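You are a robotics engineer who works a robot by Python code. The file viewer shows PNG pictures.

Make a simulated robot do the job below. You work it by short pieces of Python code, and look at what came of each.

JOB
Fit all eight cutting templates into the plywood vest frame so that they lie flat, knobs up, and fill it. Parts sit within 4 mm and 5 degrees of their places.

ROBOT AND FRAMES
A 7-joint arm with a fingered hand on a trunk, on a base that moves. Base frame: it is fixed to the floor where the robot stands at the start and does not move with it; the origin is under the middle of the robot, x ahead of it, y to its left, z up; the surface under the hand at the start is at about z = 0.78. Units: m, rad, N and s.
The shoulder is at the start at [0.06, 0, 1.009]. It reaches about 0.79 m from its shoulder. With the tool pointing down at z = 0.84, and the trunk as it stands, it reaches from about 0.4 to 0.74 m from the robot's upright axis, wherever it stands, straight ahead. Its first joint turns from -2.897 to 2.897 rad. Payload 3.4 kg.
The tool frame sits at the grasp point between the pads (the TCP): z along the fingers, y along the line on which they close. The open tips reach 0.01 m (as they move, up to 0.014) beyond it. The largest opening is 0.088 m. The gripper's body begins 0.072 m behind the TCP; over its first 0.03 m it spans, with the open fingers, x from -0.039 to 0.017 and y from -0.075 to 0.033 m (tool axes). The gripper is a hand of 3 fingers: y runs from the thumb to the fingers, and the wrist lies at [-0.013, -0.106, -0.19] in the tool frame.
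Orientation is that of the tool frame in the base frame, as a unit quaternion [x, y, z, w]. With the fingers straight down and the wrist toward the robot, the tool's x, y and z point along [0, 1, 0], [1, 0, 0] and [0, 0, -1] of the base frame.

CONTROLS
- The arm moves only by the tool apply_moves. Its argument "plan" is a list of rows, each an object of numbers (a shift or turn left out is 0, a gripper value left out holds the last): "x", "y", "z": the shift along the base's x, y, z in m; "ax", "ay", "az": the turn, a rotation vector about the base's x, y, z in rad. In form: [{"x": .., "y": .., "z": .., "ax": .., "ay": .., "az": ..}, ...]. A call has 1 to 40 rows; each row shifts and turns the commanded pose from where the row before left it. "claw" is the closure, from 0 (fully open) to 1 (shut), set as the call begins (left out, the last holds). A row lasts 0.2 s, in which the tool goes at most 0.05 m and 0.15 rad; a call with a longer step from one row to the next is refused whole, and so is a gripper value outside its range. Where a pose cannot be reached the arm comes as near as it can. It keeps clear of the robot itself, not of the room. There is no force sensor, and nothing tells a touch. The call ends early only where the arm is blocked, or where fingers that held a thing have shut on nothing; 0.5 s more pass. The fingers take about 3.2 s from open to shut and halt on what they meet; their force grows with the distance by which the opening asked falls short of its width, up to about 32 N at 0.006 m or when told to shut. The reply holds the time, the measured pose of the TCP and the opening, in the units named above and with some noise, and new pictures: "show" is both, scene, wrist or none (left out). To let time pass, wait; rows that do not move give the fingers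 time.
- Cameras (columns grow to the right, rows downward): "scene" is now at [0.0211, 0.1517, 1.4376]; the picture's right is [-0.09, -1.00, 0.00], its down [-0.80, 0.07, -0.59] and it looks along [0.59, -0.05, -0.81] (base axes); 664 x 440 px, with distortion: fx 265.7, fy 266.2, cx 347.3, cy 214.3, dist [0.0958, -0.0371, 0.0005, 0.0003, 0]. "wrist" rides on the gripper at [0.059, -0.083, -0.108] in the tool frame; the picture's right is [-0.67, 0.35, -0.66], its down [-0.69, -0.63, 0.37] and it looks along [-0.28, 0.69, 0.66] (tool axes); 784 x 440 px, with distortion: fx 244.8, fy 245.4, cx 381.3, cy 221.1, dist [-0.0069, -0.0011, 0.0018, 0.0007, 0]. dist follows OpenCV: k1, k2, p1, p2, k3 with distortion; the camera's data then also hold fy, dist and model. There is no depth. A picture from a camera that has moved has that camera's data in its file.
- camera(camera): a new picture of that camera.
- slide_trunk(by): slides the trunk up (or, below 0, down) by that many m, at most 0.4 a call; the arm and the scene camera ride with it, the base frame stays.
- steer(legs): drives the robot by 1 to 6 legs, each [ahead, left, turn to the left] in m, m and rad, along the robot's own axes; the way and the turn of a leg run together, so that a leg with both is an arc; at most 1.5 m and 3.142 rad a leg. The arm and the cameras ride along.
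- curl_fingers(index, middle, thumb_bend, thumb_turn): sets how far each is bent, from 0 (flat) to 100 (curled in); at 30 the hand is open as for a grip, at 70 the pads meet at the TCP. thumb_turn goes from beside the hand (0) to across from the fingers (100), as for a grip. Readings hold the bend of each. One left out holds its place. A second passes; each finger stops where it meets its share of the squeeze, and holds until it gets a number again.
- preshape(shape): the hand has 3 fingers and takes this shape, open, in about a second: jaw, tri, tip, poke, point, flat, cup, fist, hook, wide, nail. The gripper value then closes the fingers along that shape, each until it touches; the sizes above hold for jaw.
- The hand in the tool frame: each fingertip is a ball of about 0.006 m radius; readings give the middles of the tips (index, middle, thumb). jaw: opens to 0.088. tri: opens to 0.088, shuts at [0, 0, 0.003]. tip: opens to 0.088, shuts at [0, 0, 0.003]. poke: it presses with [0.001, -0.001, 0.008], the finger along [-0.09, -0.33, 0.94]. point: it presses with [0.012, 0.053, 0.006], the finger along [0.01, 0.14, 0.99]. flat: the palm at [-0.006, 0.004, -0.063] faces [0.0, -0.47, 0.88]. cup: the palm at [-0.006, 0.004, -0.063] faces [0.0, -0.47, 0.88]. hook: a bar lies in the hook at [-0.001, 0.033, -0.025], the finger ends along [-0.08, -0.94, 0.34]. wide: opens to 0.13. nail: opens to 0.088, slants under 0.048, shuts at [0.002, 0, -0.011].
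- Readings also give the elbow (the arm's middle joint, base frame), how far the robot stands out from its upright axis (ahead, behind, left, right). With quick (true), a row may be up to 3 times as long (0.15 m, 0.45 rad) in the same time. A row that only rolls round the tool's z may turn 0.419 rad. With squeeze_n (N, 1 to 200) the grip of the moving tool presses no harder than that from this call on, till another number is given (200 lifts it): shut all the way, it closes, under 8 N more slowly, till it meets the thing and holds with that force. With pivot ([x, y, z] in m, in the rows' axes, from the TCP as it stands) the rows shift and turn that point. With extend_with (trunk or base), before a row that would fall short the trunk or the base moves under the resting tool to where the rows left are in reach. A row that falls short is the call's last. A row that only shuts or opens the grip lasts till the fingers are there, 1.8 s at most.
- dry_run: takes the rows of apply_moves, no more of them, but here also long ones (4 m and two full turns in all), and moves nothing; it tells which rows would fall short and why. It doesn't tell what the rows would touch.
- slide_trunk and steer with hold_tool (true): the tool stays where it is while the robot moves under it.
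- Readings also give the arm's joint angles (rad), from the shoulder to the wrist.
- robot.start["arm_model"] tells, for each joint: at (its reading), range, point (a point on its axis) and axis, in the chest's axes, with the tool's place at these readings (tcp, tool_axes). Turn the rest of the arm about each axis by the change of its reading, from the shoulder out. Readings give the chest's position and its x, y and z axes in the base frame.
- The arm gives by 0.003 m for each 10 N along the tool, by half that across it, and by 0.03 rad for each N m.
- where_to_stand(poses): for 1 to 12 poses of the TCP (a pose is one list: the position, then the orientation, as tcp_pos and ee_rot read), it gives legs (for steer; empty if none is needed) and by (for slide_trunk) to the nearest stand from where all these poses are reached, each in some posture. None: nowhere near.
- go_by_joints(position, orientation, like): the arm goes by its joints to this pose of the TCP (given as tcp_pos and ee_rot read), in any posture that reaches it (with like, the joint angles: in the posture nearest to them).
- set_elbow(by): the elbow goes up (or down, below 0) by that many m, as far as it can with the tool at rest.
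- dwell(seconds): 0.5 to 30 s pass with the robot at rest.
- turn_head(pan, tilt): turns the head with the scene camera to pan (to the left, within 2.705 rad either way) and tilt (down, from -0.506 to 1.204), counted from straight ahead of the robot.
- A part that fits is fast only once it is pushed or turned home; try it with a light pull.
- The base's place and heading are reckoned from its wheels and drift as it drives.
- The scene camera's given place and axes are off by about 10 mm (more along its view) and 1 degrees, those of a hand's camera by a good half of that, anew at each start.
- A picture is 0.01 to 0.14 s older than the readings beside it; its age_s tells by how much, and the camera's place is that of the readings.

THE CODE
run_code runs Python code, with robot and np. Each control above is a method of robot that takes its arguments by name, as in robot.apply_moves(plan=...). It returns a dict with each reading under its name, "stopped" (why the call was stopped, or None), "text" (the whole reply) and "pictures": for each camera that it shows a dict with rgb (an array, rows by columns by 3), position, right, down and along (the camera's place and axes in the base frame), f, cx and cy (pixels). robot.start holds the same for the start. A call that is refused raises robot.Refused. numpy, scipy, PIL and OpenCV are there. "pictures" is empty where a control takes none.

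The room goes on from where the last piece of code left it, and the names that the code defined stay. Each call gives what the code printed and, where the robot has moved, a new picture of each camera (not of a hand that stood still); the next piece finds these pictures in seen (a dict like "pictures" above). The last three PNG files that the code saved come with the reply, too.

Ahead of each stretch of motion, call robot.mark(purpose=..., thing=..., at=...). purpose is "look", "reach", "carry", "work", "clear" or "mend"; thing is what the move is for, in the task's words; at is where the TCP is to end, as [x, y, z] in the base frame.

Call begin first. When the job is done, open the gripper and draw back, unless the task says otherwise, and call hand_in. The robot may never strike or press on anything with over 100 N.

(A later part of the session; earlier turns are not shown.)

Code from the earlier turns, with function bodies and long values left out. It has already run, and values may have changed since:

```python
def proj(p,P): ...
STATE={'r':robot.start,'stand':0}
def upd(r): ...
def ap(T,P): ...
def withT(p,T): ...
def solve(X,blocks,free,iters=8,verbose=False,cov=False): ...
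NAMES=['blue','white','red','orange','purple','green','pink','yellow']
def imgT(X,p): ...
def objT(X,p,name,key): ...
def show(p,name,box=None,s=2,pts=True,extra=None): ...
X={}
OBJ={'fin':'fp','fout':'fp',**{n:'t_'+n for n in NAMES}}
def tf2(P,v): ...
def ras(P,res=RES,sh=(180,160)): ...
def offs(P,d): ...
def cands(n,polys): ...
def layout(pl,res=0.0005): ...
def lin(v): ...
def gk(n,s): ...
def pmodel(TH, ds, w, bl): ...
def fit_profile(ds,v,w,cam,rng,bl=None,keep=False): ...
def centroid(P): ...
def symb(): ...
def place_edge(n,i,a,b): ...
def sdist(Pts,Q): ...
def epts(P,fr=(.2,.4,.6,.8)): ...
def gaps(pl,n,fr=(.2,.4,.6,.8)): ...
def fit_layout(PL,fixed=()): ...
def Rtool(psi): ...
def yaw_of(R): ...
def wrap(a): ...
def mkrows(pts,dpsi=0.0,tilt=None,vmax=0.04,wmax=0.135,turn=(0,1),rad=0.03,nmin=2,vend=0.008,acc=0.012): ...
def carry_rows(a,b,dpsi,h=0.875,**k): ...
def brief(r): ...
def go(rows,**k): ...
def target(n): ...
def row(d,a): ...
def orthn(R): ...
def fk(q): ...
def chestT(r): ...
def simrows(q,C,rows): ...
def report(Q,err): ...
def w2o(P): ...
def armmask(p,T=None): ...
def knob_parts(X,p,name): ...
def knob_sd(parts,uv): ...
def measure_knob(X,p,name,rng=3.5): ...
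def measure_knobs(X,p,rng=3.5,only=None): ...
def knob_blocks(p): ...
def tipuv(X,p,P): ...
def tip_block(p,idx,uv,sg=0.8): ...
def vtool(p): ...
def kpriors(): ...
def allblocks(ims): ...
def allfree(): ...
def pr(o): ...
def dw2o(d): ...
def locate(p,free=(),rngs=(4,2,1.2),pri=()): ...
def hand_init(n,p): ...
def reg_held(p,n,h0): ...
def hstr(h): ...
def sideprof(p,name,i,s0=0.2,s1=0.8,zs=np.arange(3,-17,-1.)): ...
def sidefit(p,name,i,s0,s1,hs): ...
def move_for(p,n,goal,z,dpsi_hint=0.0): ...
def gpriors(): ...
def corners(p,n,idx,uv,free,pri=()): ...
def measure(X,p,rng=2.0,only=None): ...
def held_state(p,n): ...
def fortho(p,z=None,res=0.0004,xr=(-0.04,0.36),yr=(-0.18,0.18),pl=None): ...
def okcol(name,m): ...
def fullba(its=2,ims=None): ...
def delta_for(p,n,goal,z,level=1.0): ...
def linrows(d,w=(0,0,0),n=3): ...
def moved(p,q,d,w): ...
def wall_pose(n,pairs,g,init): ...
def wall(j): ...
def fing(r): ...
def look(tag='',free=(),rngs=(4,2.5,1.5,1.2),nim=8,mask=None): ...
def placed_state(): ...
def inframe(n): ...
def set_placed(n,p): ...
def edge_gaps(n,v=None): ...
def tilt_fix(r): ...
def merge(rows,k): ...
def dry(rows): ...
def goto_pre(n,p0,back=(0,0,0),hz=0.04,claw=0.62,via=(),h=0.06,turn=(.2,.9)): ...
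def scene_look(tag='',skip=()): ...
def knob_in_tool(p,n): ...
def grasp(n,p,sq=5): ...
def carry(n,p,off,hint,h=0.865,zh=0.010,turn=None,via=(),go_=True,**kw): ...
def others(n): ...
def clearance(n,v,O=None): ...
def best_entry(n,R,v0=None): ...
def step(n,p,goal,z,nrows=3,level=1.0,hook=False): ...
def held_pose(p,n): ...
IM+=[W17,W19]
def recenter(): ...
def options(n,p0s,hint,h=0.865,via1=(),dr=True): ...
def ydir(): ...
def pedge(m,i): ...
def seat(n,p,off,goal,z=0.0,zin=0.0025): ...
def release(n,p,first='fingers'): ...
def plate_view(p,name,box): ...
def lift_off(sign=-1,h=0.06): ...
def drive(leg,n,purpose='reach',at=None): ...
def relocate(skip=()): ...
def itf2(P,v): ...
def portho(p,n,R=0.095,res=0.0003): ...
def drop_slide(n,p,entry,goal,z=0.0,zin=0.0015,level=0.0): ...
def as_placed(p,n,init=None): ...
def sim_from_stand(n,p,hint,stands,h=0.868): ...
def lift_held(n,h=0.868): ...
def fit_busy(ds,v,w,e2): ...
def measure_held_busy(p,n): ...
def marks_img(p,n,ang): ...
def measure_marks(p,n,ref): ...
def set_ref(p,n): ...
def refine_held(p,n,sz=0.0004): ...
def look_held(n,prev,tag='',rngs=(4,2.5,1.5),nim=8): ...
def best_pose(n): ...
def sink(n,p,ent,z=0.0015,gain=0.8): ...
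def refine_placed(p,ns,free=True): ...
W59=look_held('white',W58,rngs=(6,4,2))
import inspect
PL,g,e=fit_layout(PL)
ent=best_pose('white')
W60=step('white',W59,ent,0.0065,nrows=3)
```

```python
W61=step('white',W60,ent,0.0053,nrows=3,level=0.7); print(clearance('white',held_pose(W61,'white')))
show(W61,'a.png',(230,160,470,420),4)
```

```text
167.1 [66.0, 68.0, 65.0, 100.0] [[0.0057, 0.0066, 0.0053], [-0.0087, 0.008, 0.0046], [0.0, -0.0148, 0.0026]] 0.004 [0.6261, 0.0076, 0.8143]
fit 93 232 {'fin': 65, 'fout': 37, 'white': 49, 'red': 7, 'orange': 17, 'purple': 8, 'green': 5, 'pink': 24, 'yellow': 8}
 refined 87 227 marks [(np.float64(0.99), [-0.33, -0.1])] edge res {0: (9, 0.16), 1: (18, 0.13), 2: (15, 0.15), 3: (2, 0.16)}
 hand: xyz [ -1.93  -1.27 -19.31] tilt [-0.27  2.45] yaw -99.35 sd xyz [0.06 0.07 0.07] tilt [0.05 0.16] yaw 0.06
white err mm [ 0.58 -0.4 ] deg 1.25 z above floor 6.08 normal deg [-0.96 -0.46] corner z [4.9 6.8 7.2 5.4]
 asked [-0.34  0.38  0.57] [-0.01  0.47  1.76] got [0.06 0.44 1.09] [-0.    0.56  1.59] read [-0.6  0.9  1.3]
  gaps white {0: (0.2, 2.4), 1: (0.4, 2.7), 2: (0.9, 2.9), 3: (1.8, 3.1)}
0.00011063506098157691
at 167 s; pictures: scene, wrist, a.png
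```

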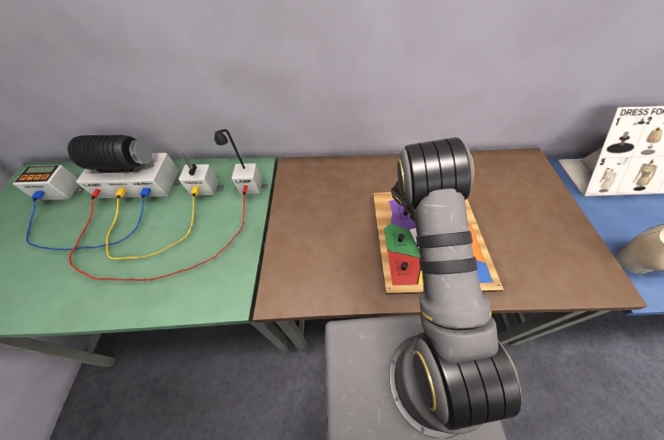

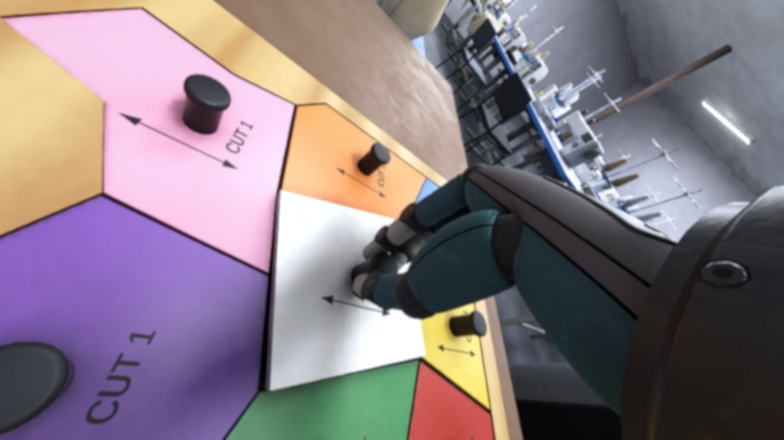

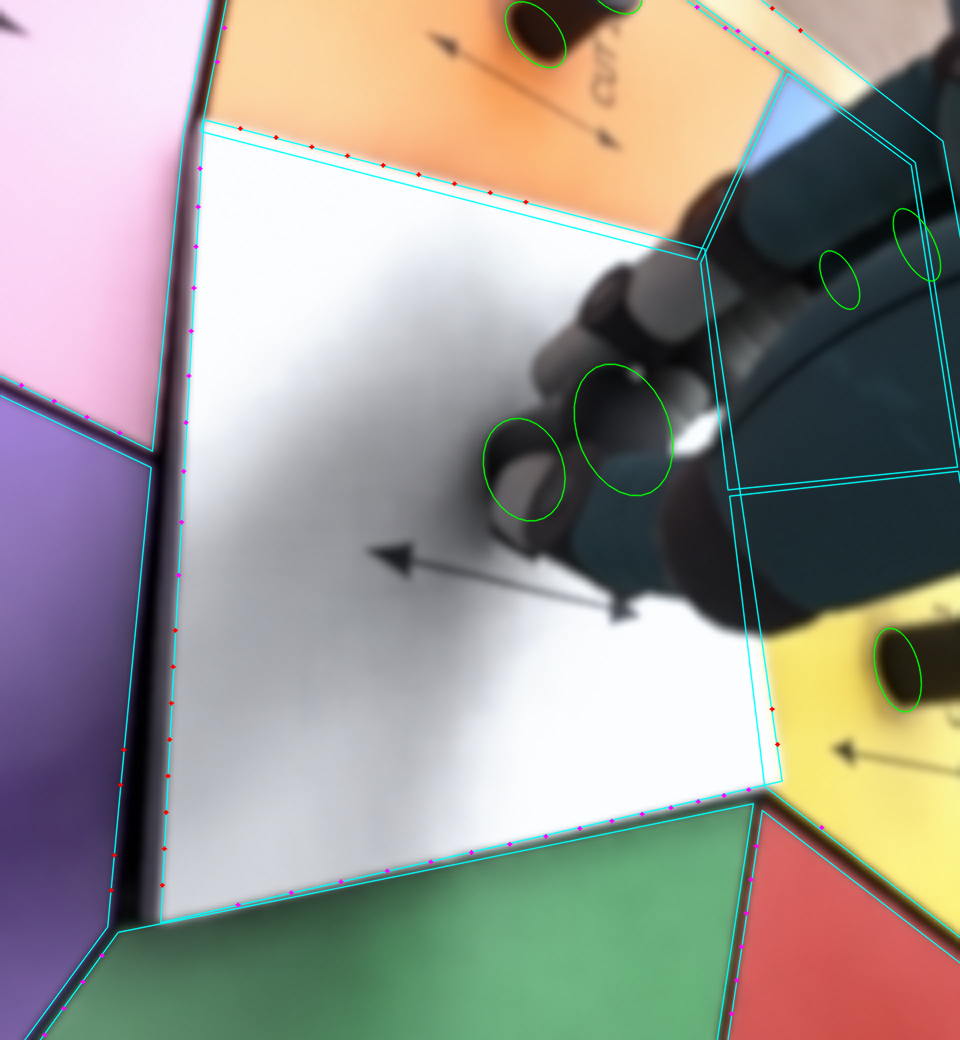

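```python
W62=sink('white',W61,ent,z=0.0008,gain=0.72); print(clearance('white',held_pose(W62,'white')))
show(W62,'a.png',(230,160,470,420),4)
```

```text
168.4 [66.0, 68.0, 64.0, 100.0] [[0.0057, 0.0066, 0.0053], [-0.0087, 0.008, 0.0046], [0.0, -0.0148, 0.0026]] 0.0044 [0.6244, 0.0074, 0.8088]
fit 97 213 {'fin': 53, 'fout': 38, 'white': 44, 'red': 7, 'orange': 18, 'purple': 4, 'green': 4, 'pink': 22, 'yellow': 11}
 refined 80 208 marks [(np.float64(1.0), [-0.27, -0.06])] edge res {0: (10, 0.18), 1: (14, 0.05), 2: (15, 0.16), 3: (2, 0.22)}
 hand: xyz [ -1.86  -1.4  -19.49] tilt [-0.57  2.26] yaw -99.24 sd xyz [0.08 0.09 0.12] tilt [0.15 0.25] yaw 0.08
white err mm [-0.51  0.26] deg 0.26 z above floor 0.81 normal deg [-0.59 -0.35] corner z [0.  1.2 1.6 0.4]
 asked [-0.7   0.08 -5.28] [ 0.    0.   -0.89] got [-0.95  0.71 -5.09] [-0.04  0.02 -1.1 ] read [-1.7 -0.2 -5.5]
  gaps white {0: (2.0, 2.4), 1: (2.1, 2.8), 2: (0.9, 1.2), 3: (1.5, 1.8)}
0.0009119176464787751
at 168 s; pictures: scene, wrist, a.png
```

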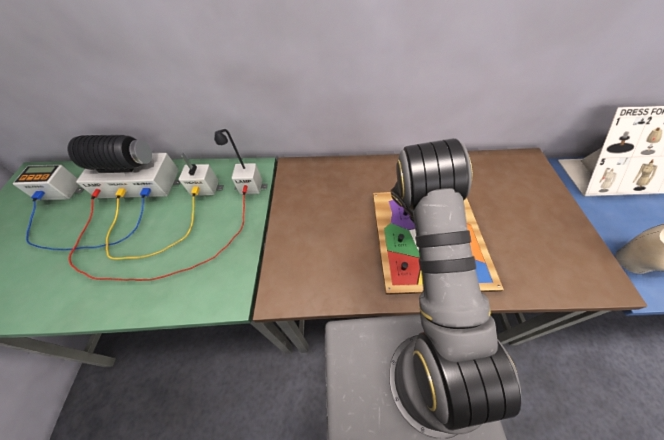

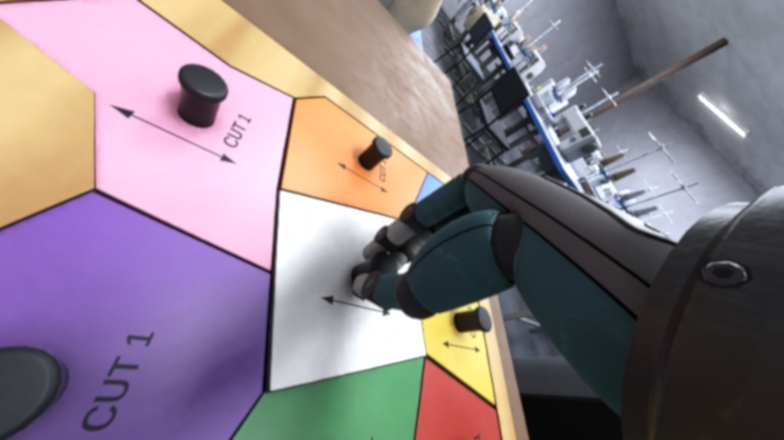

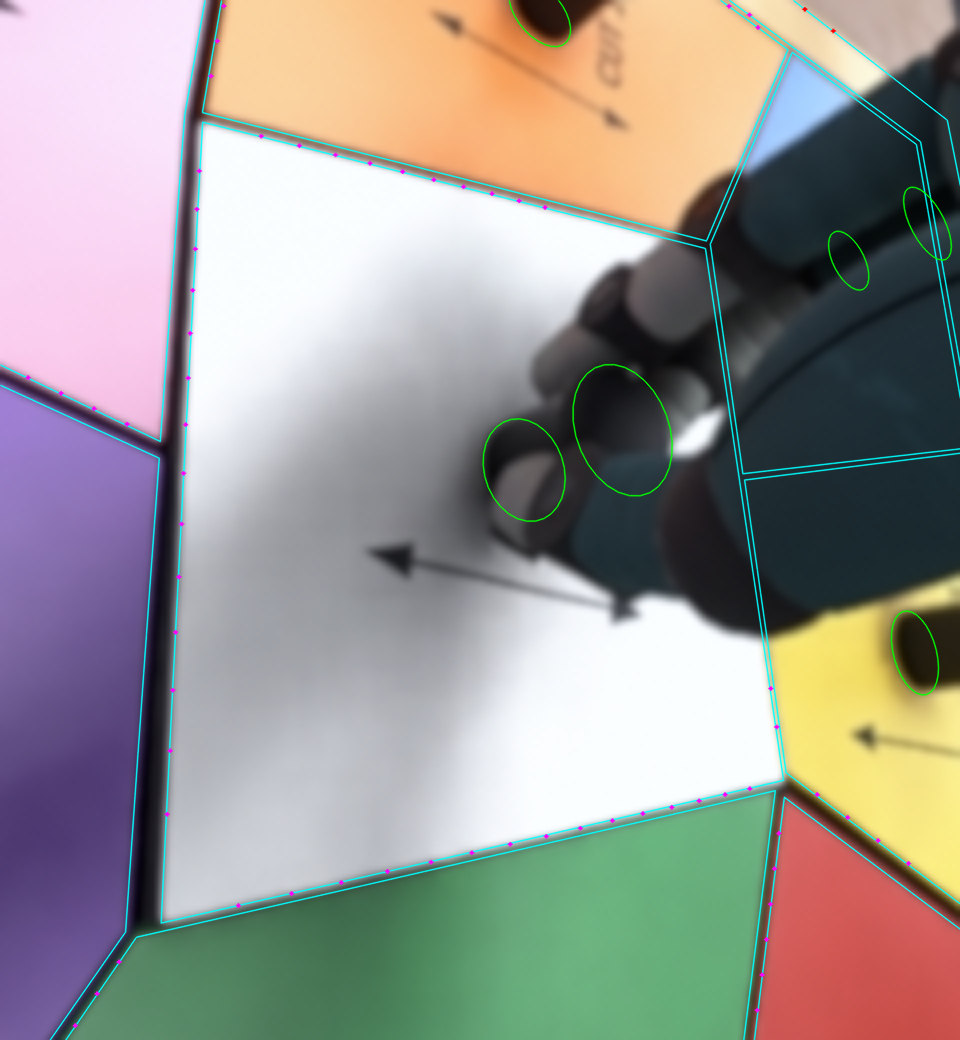

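```python
W63=release('white',W62); refine_placed(W63,['white']); placed_state(); edge_gaps('white')
show(W63,'a.png',(230,160,470,420),4)
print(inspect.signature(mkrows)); 
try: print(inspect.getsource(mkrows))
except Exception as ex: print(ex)
```

```text
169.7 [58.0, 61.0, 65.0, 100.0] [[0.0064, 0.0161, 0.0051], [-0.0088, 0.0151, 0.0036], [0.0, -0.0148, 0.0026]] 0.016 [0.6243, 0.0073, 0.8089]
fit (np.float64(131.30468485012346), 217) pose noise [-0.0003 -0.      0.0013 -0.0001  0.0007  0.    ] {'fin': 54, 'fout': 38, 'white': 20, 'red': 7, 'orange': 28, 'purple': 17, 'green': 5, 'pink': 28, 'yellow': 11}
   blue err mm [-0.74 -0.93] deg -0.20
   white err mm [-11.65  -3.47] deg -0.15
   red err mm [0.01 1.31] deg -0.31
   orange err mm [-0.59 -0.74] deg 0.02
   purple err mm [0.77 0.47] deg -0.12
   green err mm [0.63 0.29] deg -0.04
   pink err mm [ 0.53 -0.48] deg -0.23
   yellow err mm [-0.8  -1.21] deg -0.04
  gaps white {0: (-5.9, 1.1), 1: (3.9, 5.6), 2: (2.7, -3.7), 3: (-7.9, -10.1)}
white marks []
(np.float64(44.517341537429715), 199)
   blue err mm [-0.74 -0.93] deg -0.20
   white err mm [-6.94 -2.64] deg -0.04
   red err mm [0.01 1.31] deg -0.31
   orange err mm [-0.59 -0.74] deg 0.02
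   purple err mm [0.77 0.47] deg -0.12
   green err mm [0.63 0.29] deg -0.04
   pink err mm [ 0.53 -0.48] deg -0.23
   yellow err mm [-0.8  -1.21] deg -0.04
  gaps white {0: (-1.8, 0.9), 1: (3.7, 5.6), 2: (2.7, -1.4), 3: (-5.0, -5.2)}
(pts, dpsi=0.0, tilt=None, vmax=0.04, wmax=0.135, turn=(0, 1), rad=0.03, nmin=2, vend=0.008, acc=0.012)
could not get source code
at 170 s; pictures: scene, wrist, a.png
```

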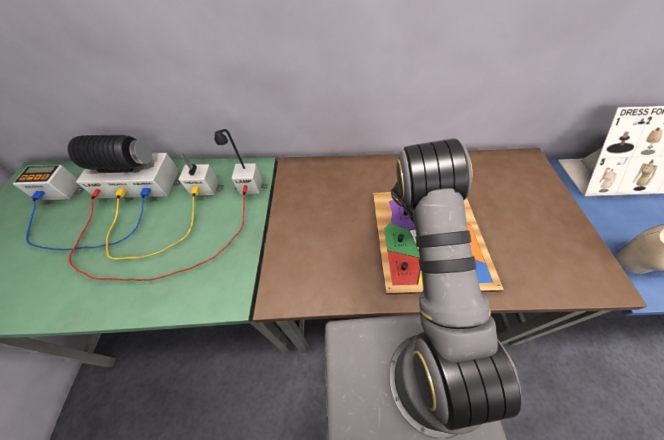

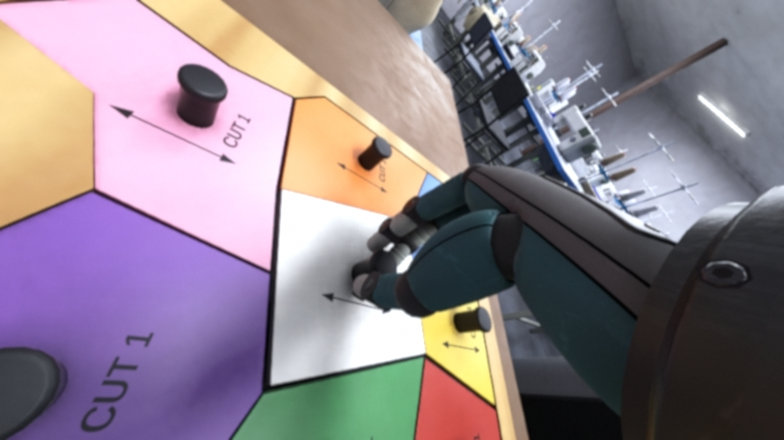

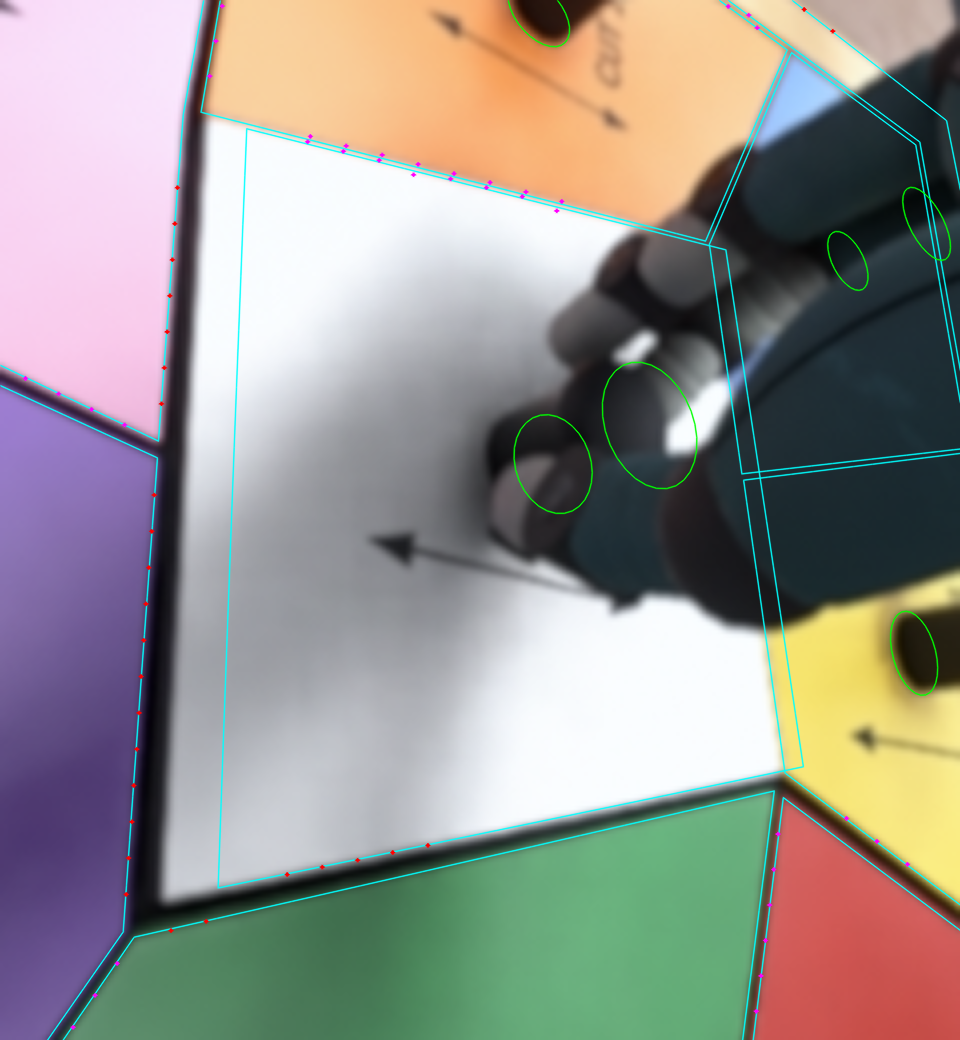

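```python
W64=look_held('white',W62); edge_gaps('white',held_pose(W64,'white'))
show(W64,'a.png',(230,160,470,420),4)
```

```text
fit 100 211 {'fin': 54, 'fout': 38, 'white': 41, 'red': 7, 'orange': 18, 'purple': 4, 'green': 4, 'pink': 22, 'yellow': 11}
 refined 90 208 marks [(np.float64(1.0), [-0.29, -0.06])] edge res {0: (10, 0.11), 1: (14, 0.04), 2: (16, 0.16), 3: (1, -0.08)}
 hand: xyz [ -0.05  -1.3  -20.33] tilt [-0.9   1.94] yaw -99.65 sd xyz [0.07 0.09 0.13] tilt [0.18 0.25] yaw 0.06
white err mm [-1.33 -1.62] deg -0.17 z above floor 0.07 normal deg [-0.15 -0.18] corner z [-0.2  0.1  0.4  0. ]
  gaps white {0: (0.7, 0.4), 1: (3.3, 3.7), 2: (3.0, 2.6), 3: (0.8, 0.4)}
at 170 s; pictures: a.png
```

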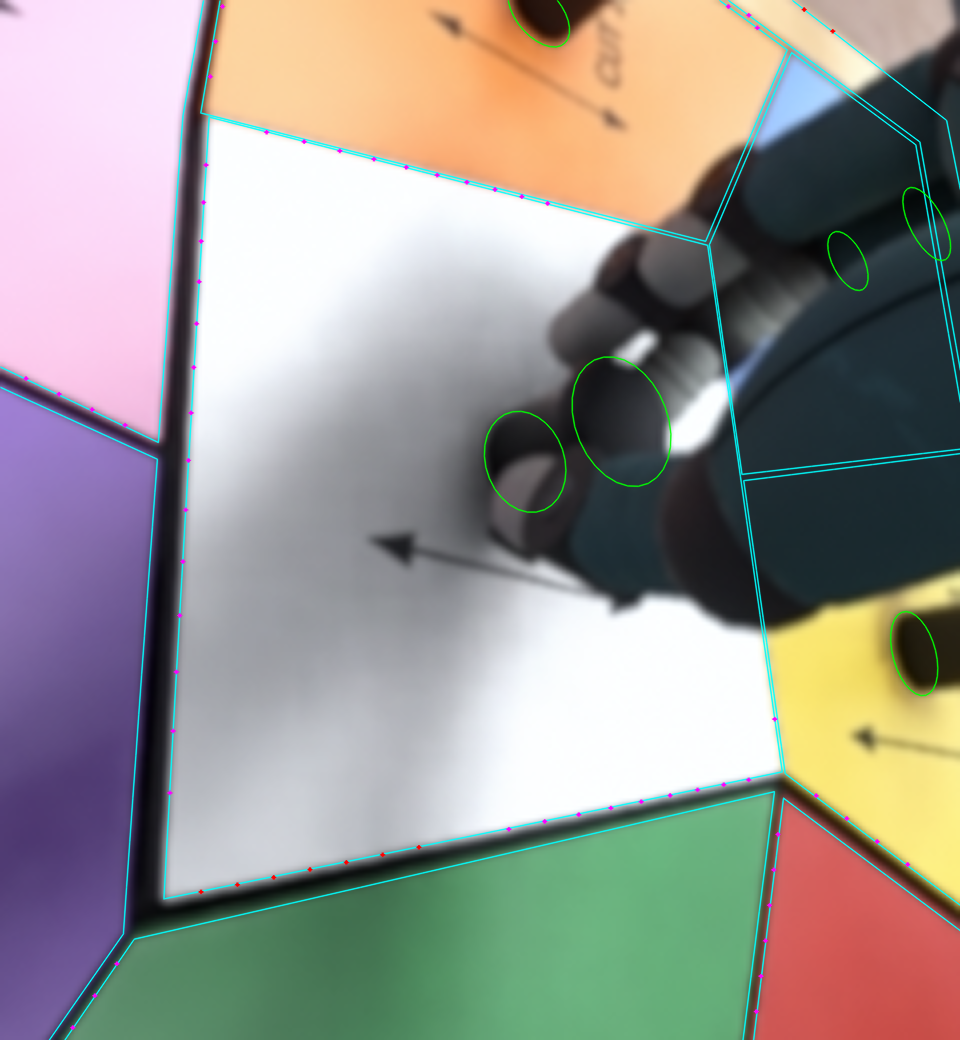

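```python
kp=set_placed('white',W64); placed_state()
lift_off()
W65=look('after white',[]); refine_placed(W65,['white']); placed_state(); edge_gaps('white')
show(W65,'a.png',(0,0,520,440),2.4)
```

```text
blue err mm [-0.74 -0.93] deg -0.20
   white err mm [-1.33 -1.62] deg -0.17
   red err mm [0.01 1.31] deg -0.31
   orange err mm [-0.59 -0.74] deg 0.02
   purple err mm [0.77 0.47] deg -0.12
   green err mm [0.63 0.29] deg -0.04
   pink err mm [ 0.53 -0.48] deg -0.23
   yellow err mm [-0.8  -1.21] deg -0.04
172.6 [55.0, 55.0, 54.0, 100.0] [[0.0047, 0.022, 0.0038], [-0.0089, 0.023, 0.0043], [0.0001, -0.023, 0.0011]] 0.0326 [0.6246, 0.0105, 0.869]
fit (np.float64(77.75812278671192), 212) pose noise [ 0.0002 -0.0002 -0.0003  0.0005 -0.0006 -0.0002] {'fin': 66, 'fout': 53, 'white': 11, 'red': 11, 'orange': 24, 'purple': 8, 'green': 7, 'pink': 22, 'yellow': 4}
white marks [(np.float64(1.0), [-0.07, -0.03])]
(np.float64(31.40502171199705), 252)
   blue err mm [-0.74 -0.93] deg -0.20
   white err mm [-1.02 -1.55] deg -0.13
   red err mm [0.01 1.31] deg -0.31
   orange err mm [-0.59 -0.74] deg 0.02
   purple err mm [0.77 0.47] deg -0.12
   green err mm [0.63 0.29] deg -0.04
   pink err mm [ 0.53 -0.48] deg -0.23
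   yellow err mm [-0.8  -1.21] deg -0.04
  gaps white {0: (0.7, 0.5), 1: (3.3, 3.4), 2: (2.9, 2.6), 3: (1.0, 0.7)}
at 173 s; pictures: scene, wrist, a.png
```

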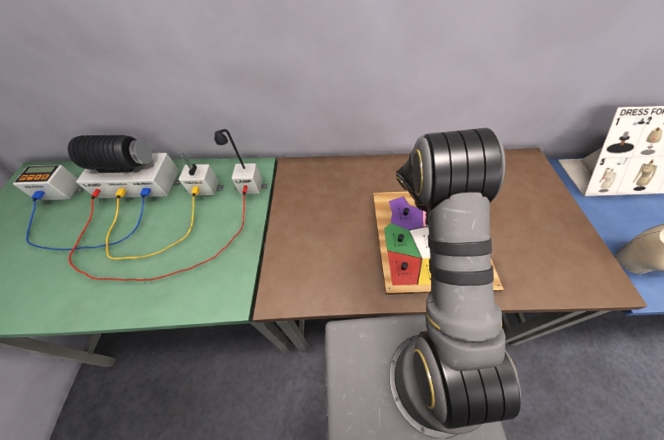

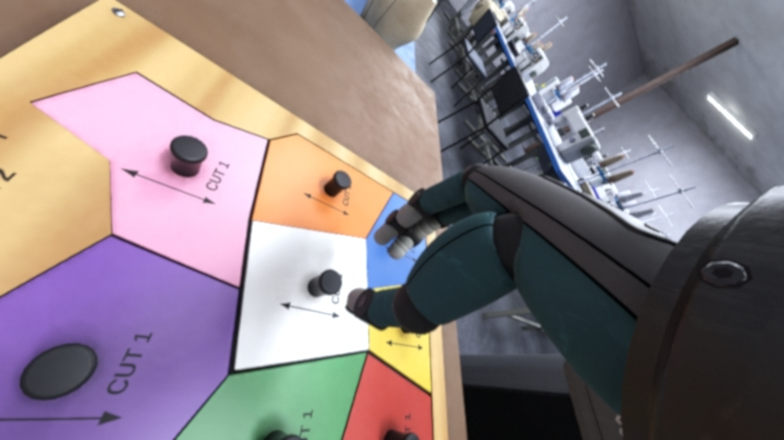

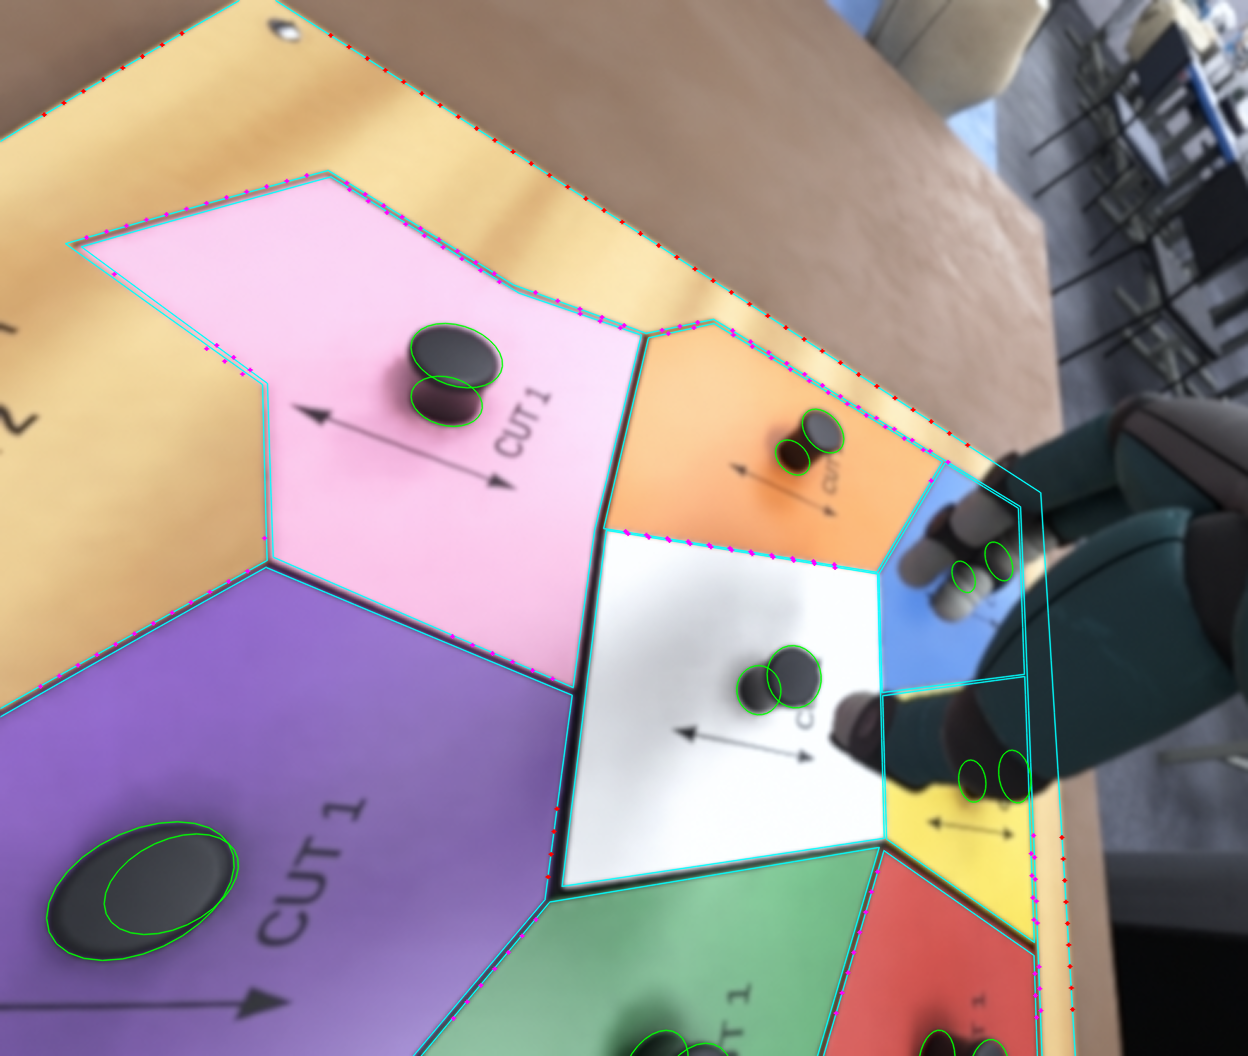

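```python
T=imgT(X,W65)
for d in ([-0.08,0,0.14],[-0.08,0.04,0.15],[-0.06,0.06,0.15],[-0.1,0.04,0.13]):
    T2=T.copy(); T2[:3,3]+=d
    q=withT(W65,T2)
    print(d,{n:np.round(np.r_[proj(q,ap(objT(X,W65,n,OBJ[n]),np.c_[X[n],np.zeros(len(X[n]))])).min(0),proj(q,ap(objT(X,W65,n,OBJ[n]),np.c_[X[n],np.zeros(len(X[n]))])).max(0)]).astype(int).tolist() for n in NAMES})
    rows=mkrows([[0,0,0],[0,0,0.04],d]); print(len(rows)); dry(rows)
```

```text
[-0.08, 0, 0.14] {'blue': [235, 213, 322, 297], 'white': [84, 246, 243, 359], 'red': [135, 350, 288, 485], 'orange': [120, 170, 286, 255], 'purple': [-10000, -10000, 98, 362], 'green': [-10000, -10000, 222, 485], 'pink': [-63, 137, 149, 298], 'yellow': [226, 290, 309, 382]}
9
[-0.08, 0.04, 0.15] {'blue': [244, 194, 323, 265], 'white': [113, 215, 250, 309], 'red': [158, 311, 292, 419], 'orange': [142, 151, 289, 229], 'purple': [-10000, -10000, 123, 380], 'green': [11, 310, 232, 422], 'pink': [-16, 115, 166, 258], 'yellow': [236, 264, 311, 344]}
9
[-0.06, 0.06, 0.15] {'blue': [264, 189, 334, 255], 'white': [151, 206, 269, 293], 'red': [193, 297, 309, 394], 'orange': [173, 148, 303, 221], 'purple': [-10000, -10000, 158, 352], 'green': [66, 294, 255, 391], 'pink': [34, 114, 192, 245], 'yellow': [258, 255, 324, 328]}
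9
[-0.1, 0.04, 0.13] {'blue': [230, 183, 318, 257], 'white': [78, 199, 238, 302], 'red': [128, 306, 282, 426], 'orange': [116, 134, 282, 218], 'purple': [-10000, -10000, 93, 381], 'green': [-46, 305, 216, 429], 'pink': [-65, 89, 145, 246], 'yellow': [220, 257, 304, 342]}
9
at 173 s; pictures: scene, wrist
```

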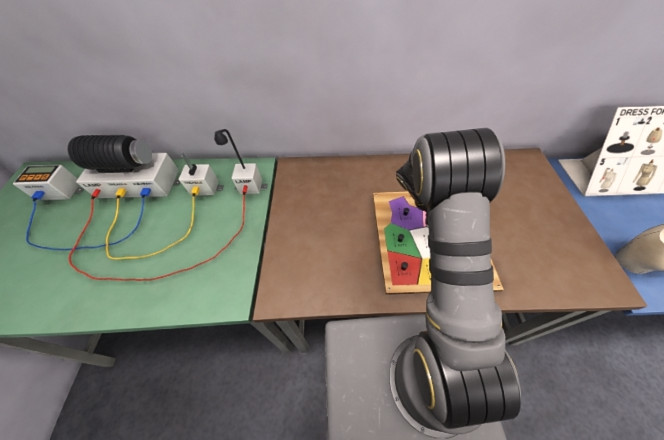

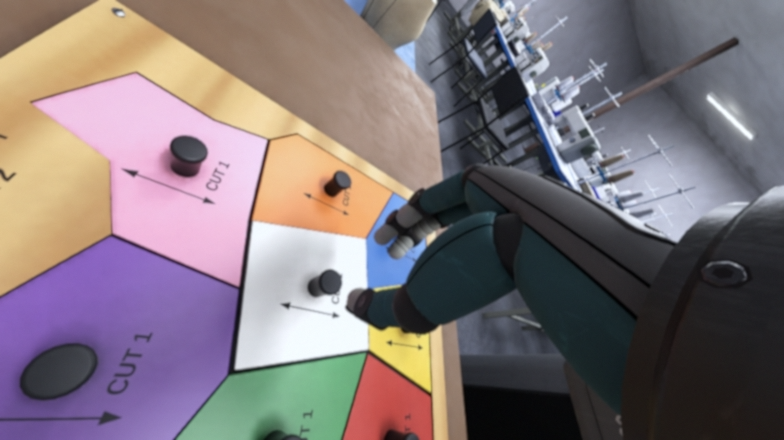

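```python
d=np.array([-0.04,0.07,0.13])
rows=mkrows([[0,0,0],[0,0,0.04],d.tolist()]); dry(rows)
robot.mark(purpose='clear',thing='plywood vest frame',at=[float(x) for x in np.array(STATE['r']['tcp_pos'])+d])
r=upd(robot.apply_moves(plan=rows,claw=0.0)); fing(r); print(r['stopped'])
W66=look('final',[])
show(W66,'a.png',(0,80,400,440),3.2)
from PIL import Image
Image.fromarray(np.asarray(W66['rgb']).astype('uint8')).crop((0,80,400,440)).resize((1280,1152),Image.LANCZOS).save('b.png')
```

```text
174.9 [30.0, 30.0, 30.0, 97.0] [[0.005, 0.0503, 0.0014], [-0.009, 0.0504, 0.0034], [0.0005, -0.0516, 0.0007]] 0.0862 [0.5855, 0.0813, 0.9982]
None
fit (np.float64(227.87086228554404), 390) pose noise [ 0.0008  0.001  -0.0002 -0.0009 -0.0022 -0.0009] {'fin': 96, 'fout': 84, 'blue': 20, 'white': 25, 'red': 17, 'orange': 24, 'purple': 30, 'green': 35, 'pink': 33, 'yellow': 20}
at 175 s; pictures: scene, wrist, a.png, b.png
```

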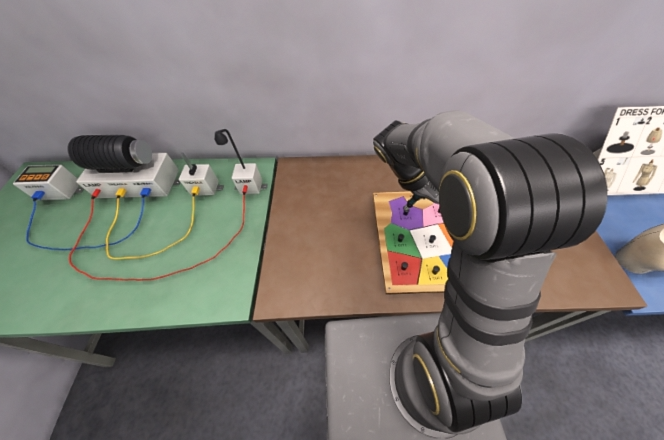

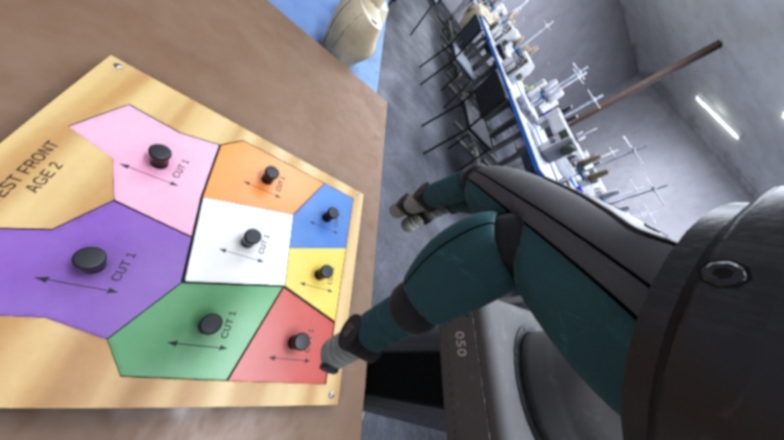

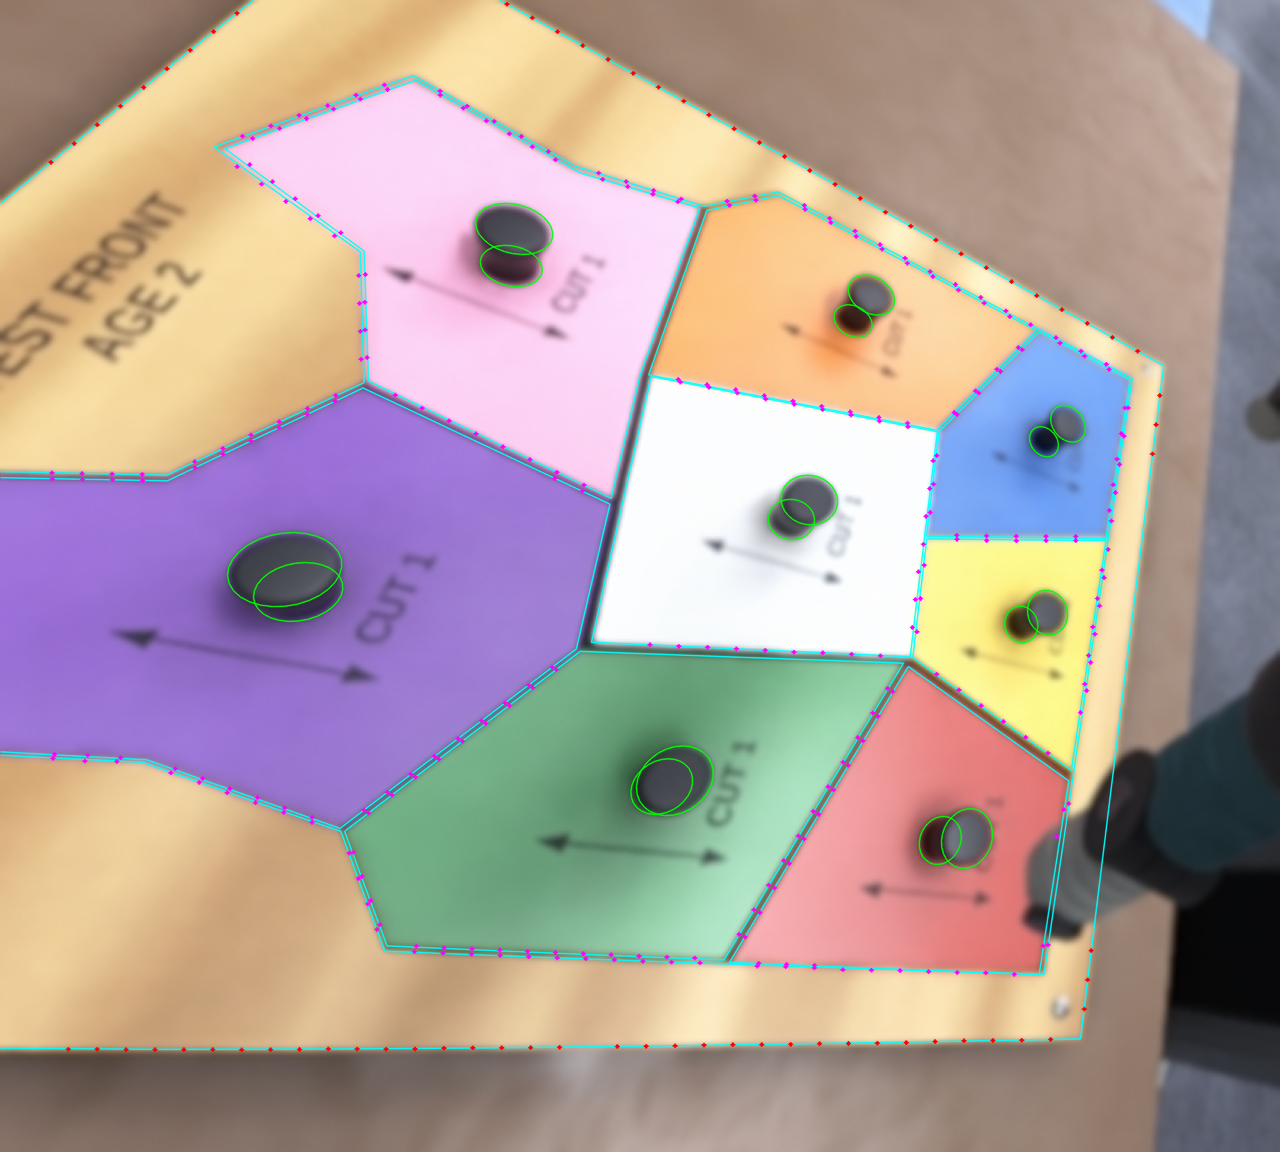

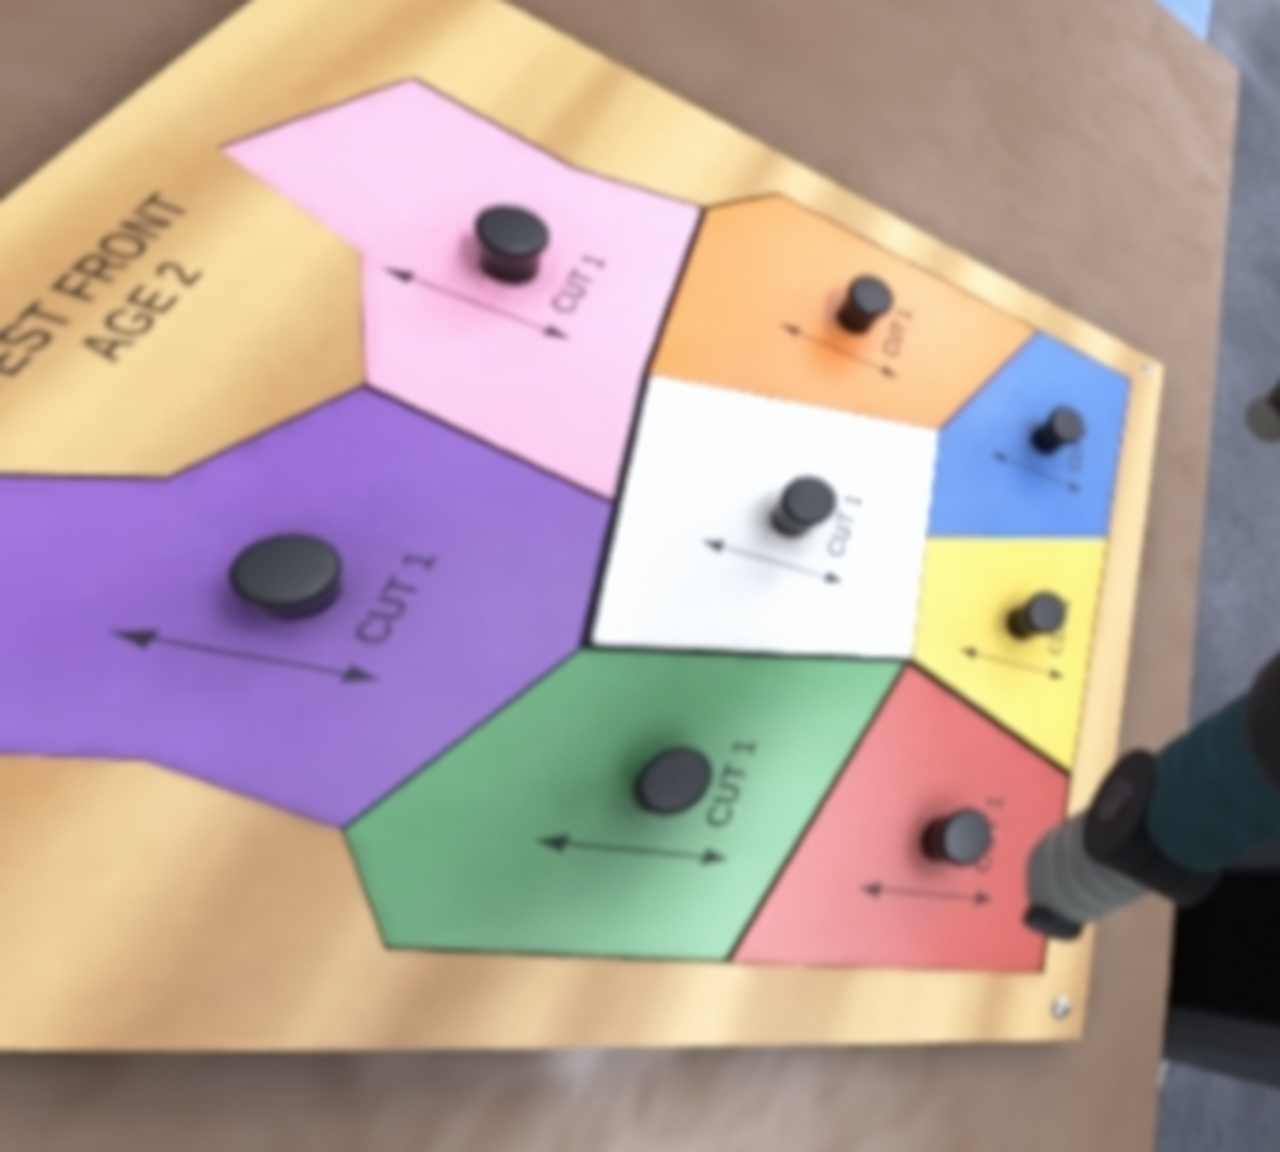

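```python
try:
    refine_placed(W66,list(NAMES))
except Exception as ex:
    print('refine failed',repr(ex))
placed_state()
print({n:round(float(np.linalg.norm(inframe(n)[:2]-PL[n][:2])*1000),2) for n in NAMES})
```

```text
blue marks [(np.float64(0.96), [0.11, 0.13])]
white marks [(np.float64(0.98), [0.02, 0.09])]
red marks [(np.float64(0.99), [0.05, 0.06]), (np.float64(0.94), [0.33, 0.25])]
orange marks [(np.float64(0.97), [0.19, 0.21])]
purple marks [(np.float64(0.99), [-0.06, 0.03]), (np.float64(0.97), [-0.03, 0.03]), (np.float64(0.97), [0.06, 0.11])]
green marks [(np.float64(0.99), [0.25, 0.01]), (np.float64(0.99), [0.1, -0.06]), (np.float64(0.96), [0.09, -0.04]), (np.float64(0.98), [0.23, -0.08])]
pink marks [(np.float64(0.98), [-0.08, -0.18]), (np.float64(0.98), [-0.01, 0.06]), (np.float64(0.9), [-0.15, 0.09])]
yellow marks [(np.float64(0.98), [-0.04, 0.18])]
(np.float64(146.18336052289402), 642)
   blue err mm [-0.73 -1.09] deg -0.10
   white err mm [-0.86 -1.5 ] deg -0.51
   red err mm [-0.07  0.84] deg 0.95
   orange err mm [-0.57 -1.58] deg 0.28
   purple err mm [0.89 0.43] deg 0.24
   green err mm [0.48 0.26] deg 0.07
   pink err mm [ 1.14 -0.05] deg -0.23
   yellow err mm [-0.75 -1.7 ] deg 1.04
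{'blue': 1.31, 'white': 1.73, 'red': 0.84, 'orange': 1.68, 'purple': 0.99, 'green': 0.55, 'pink': 1.14, 'yellow': 1.86}
at 175 s; pictures: none, as the robot has not moved
```

Request:
hand_in()

```text
Handed in.
```

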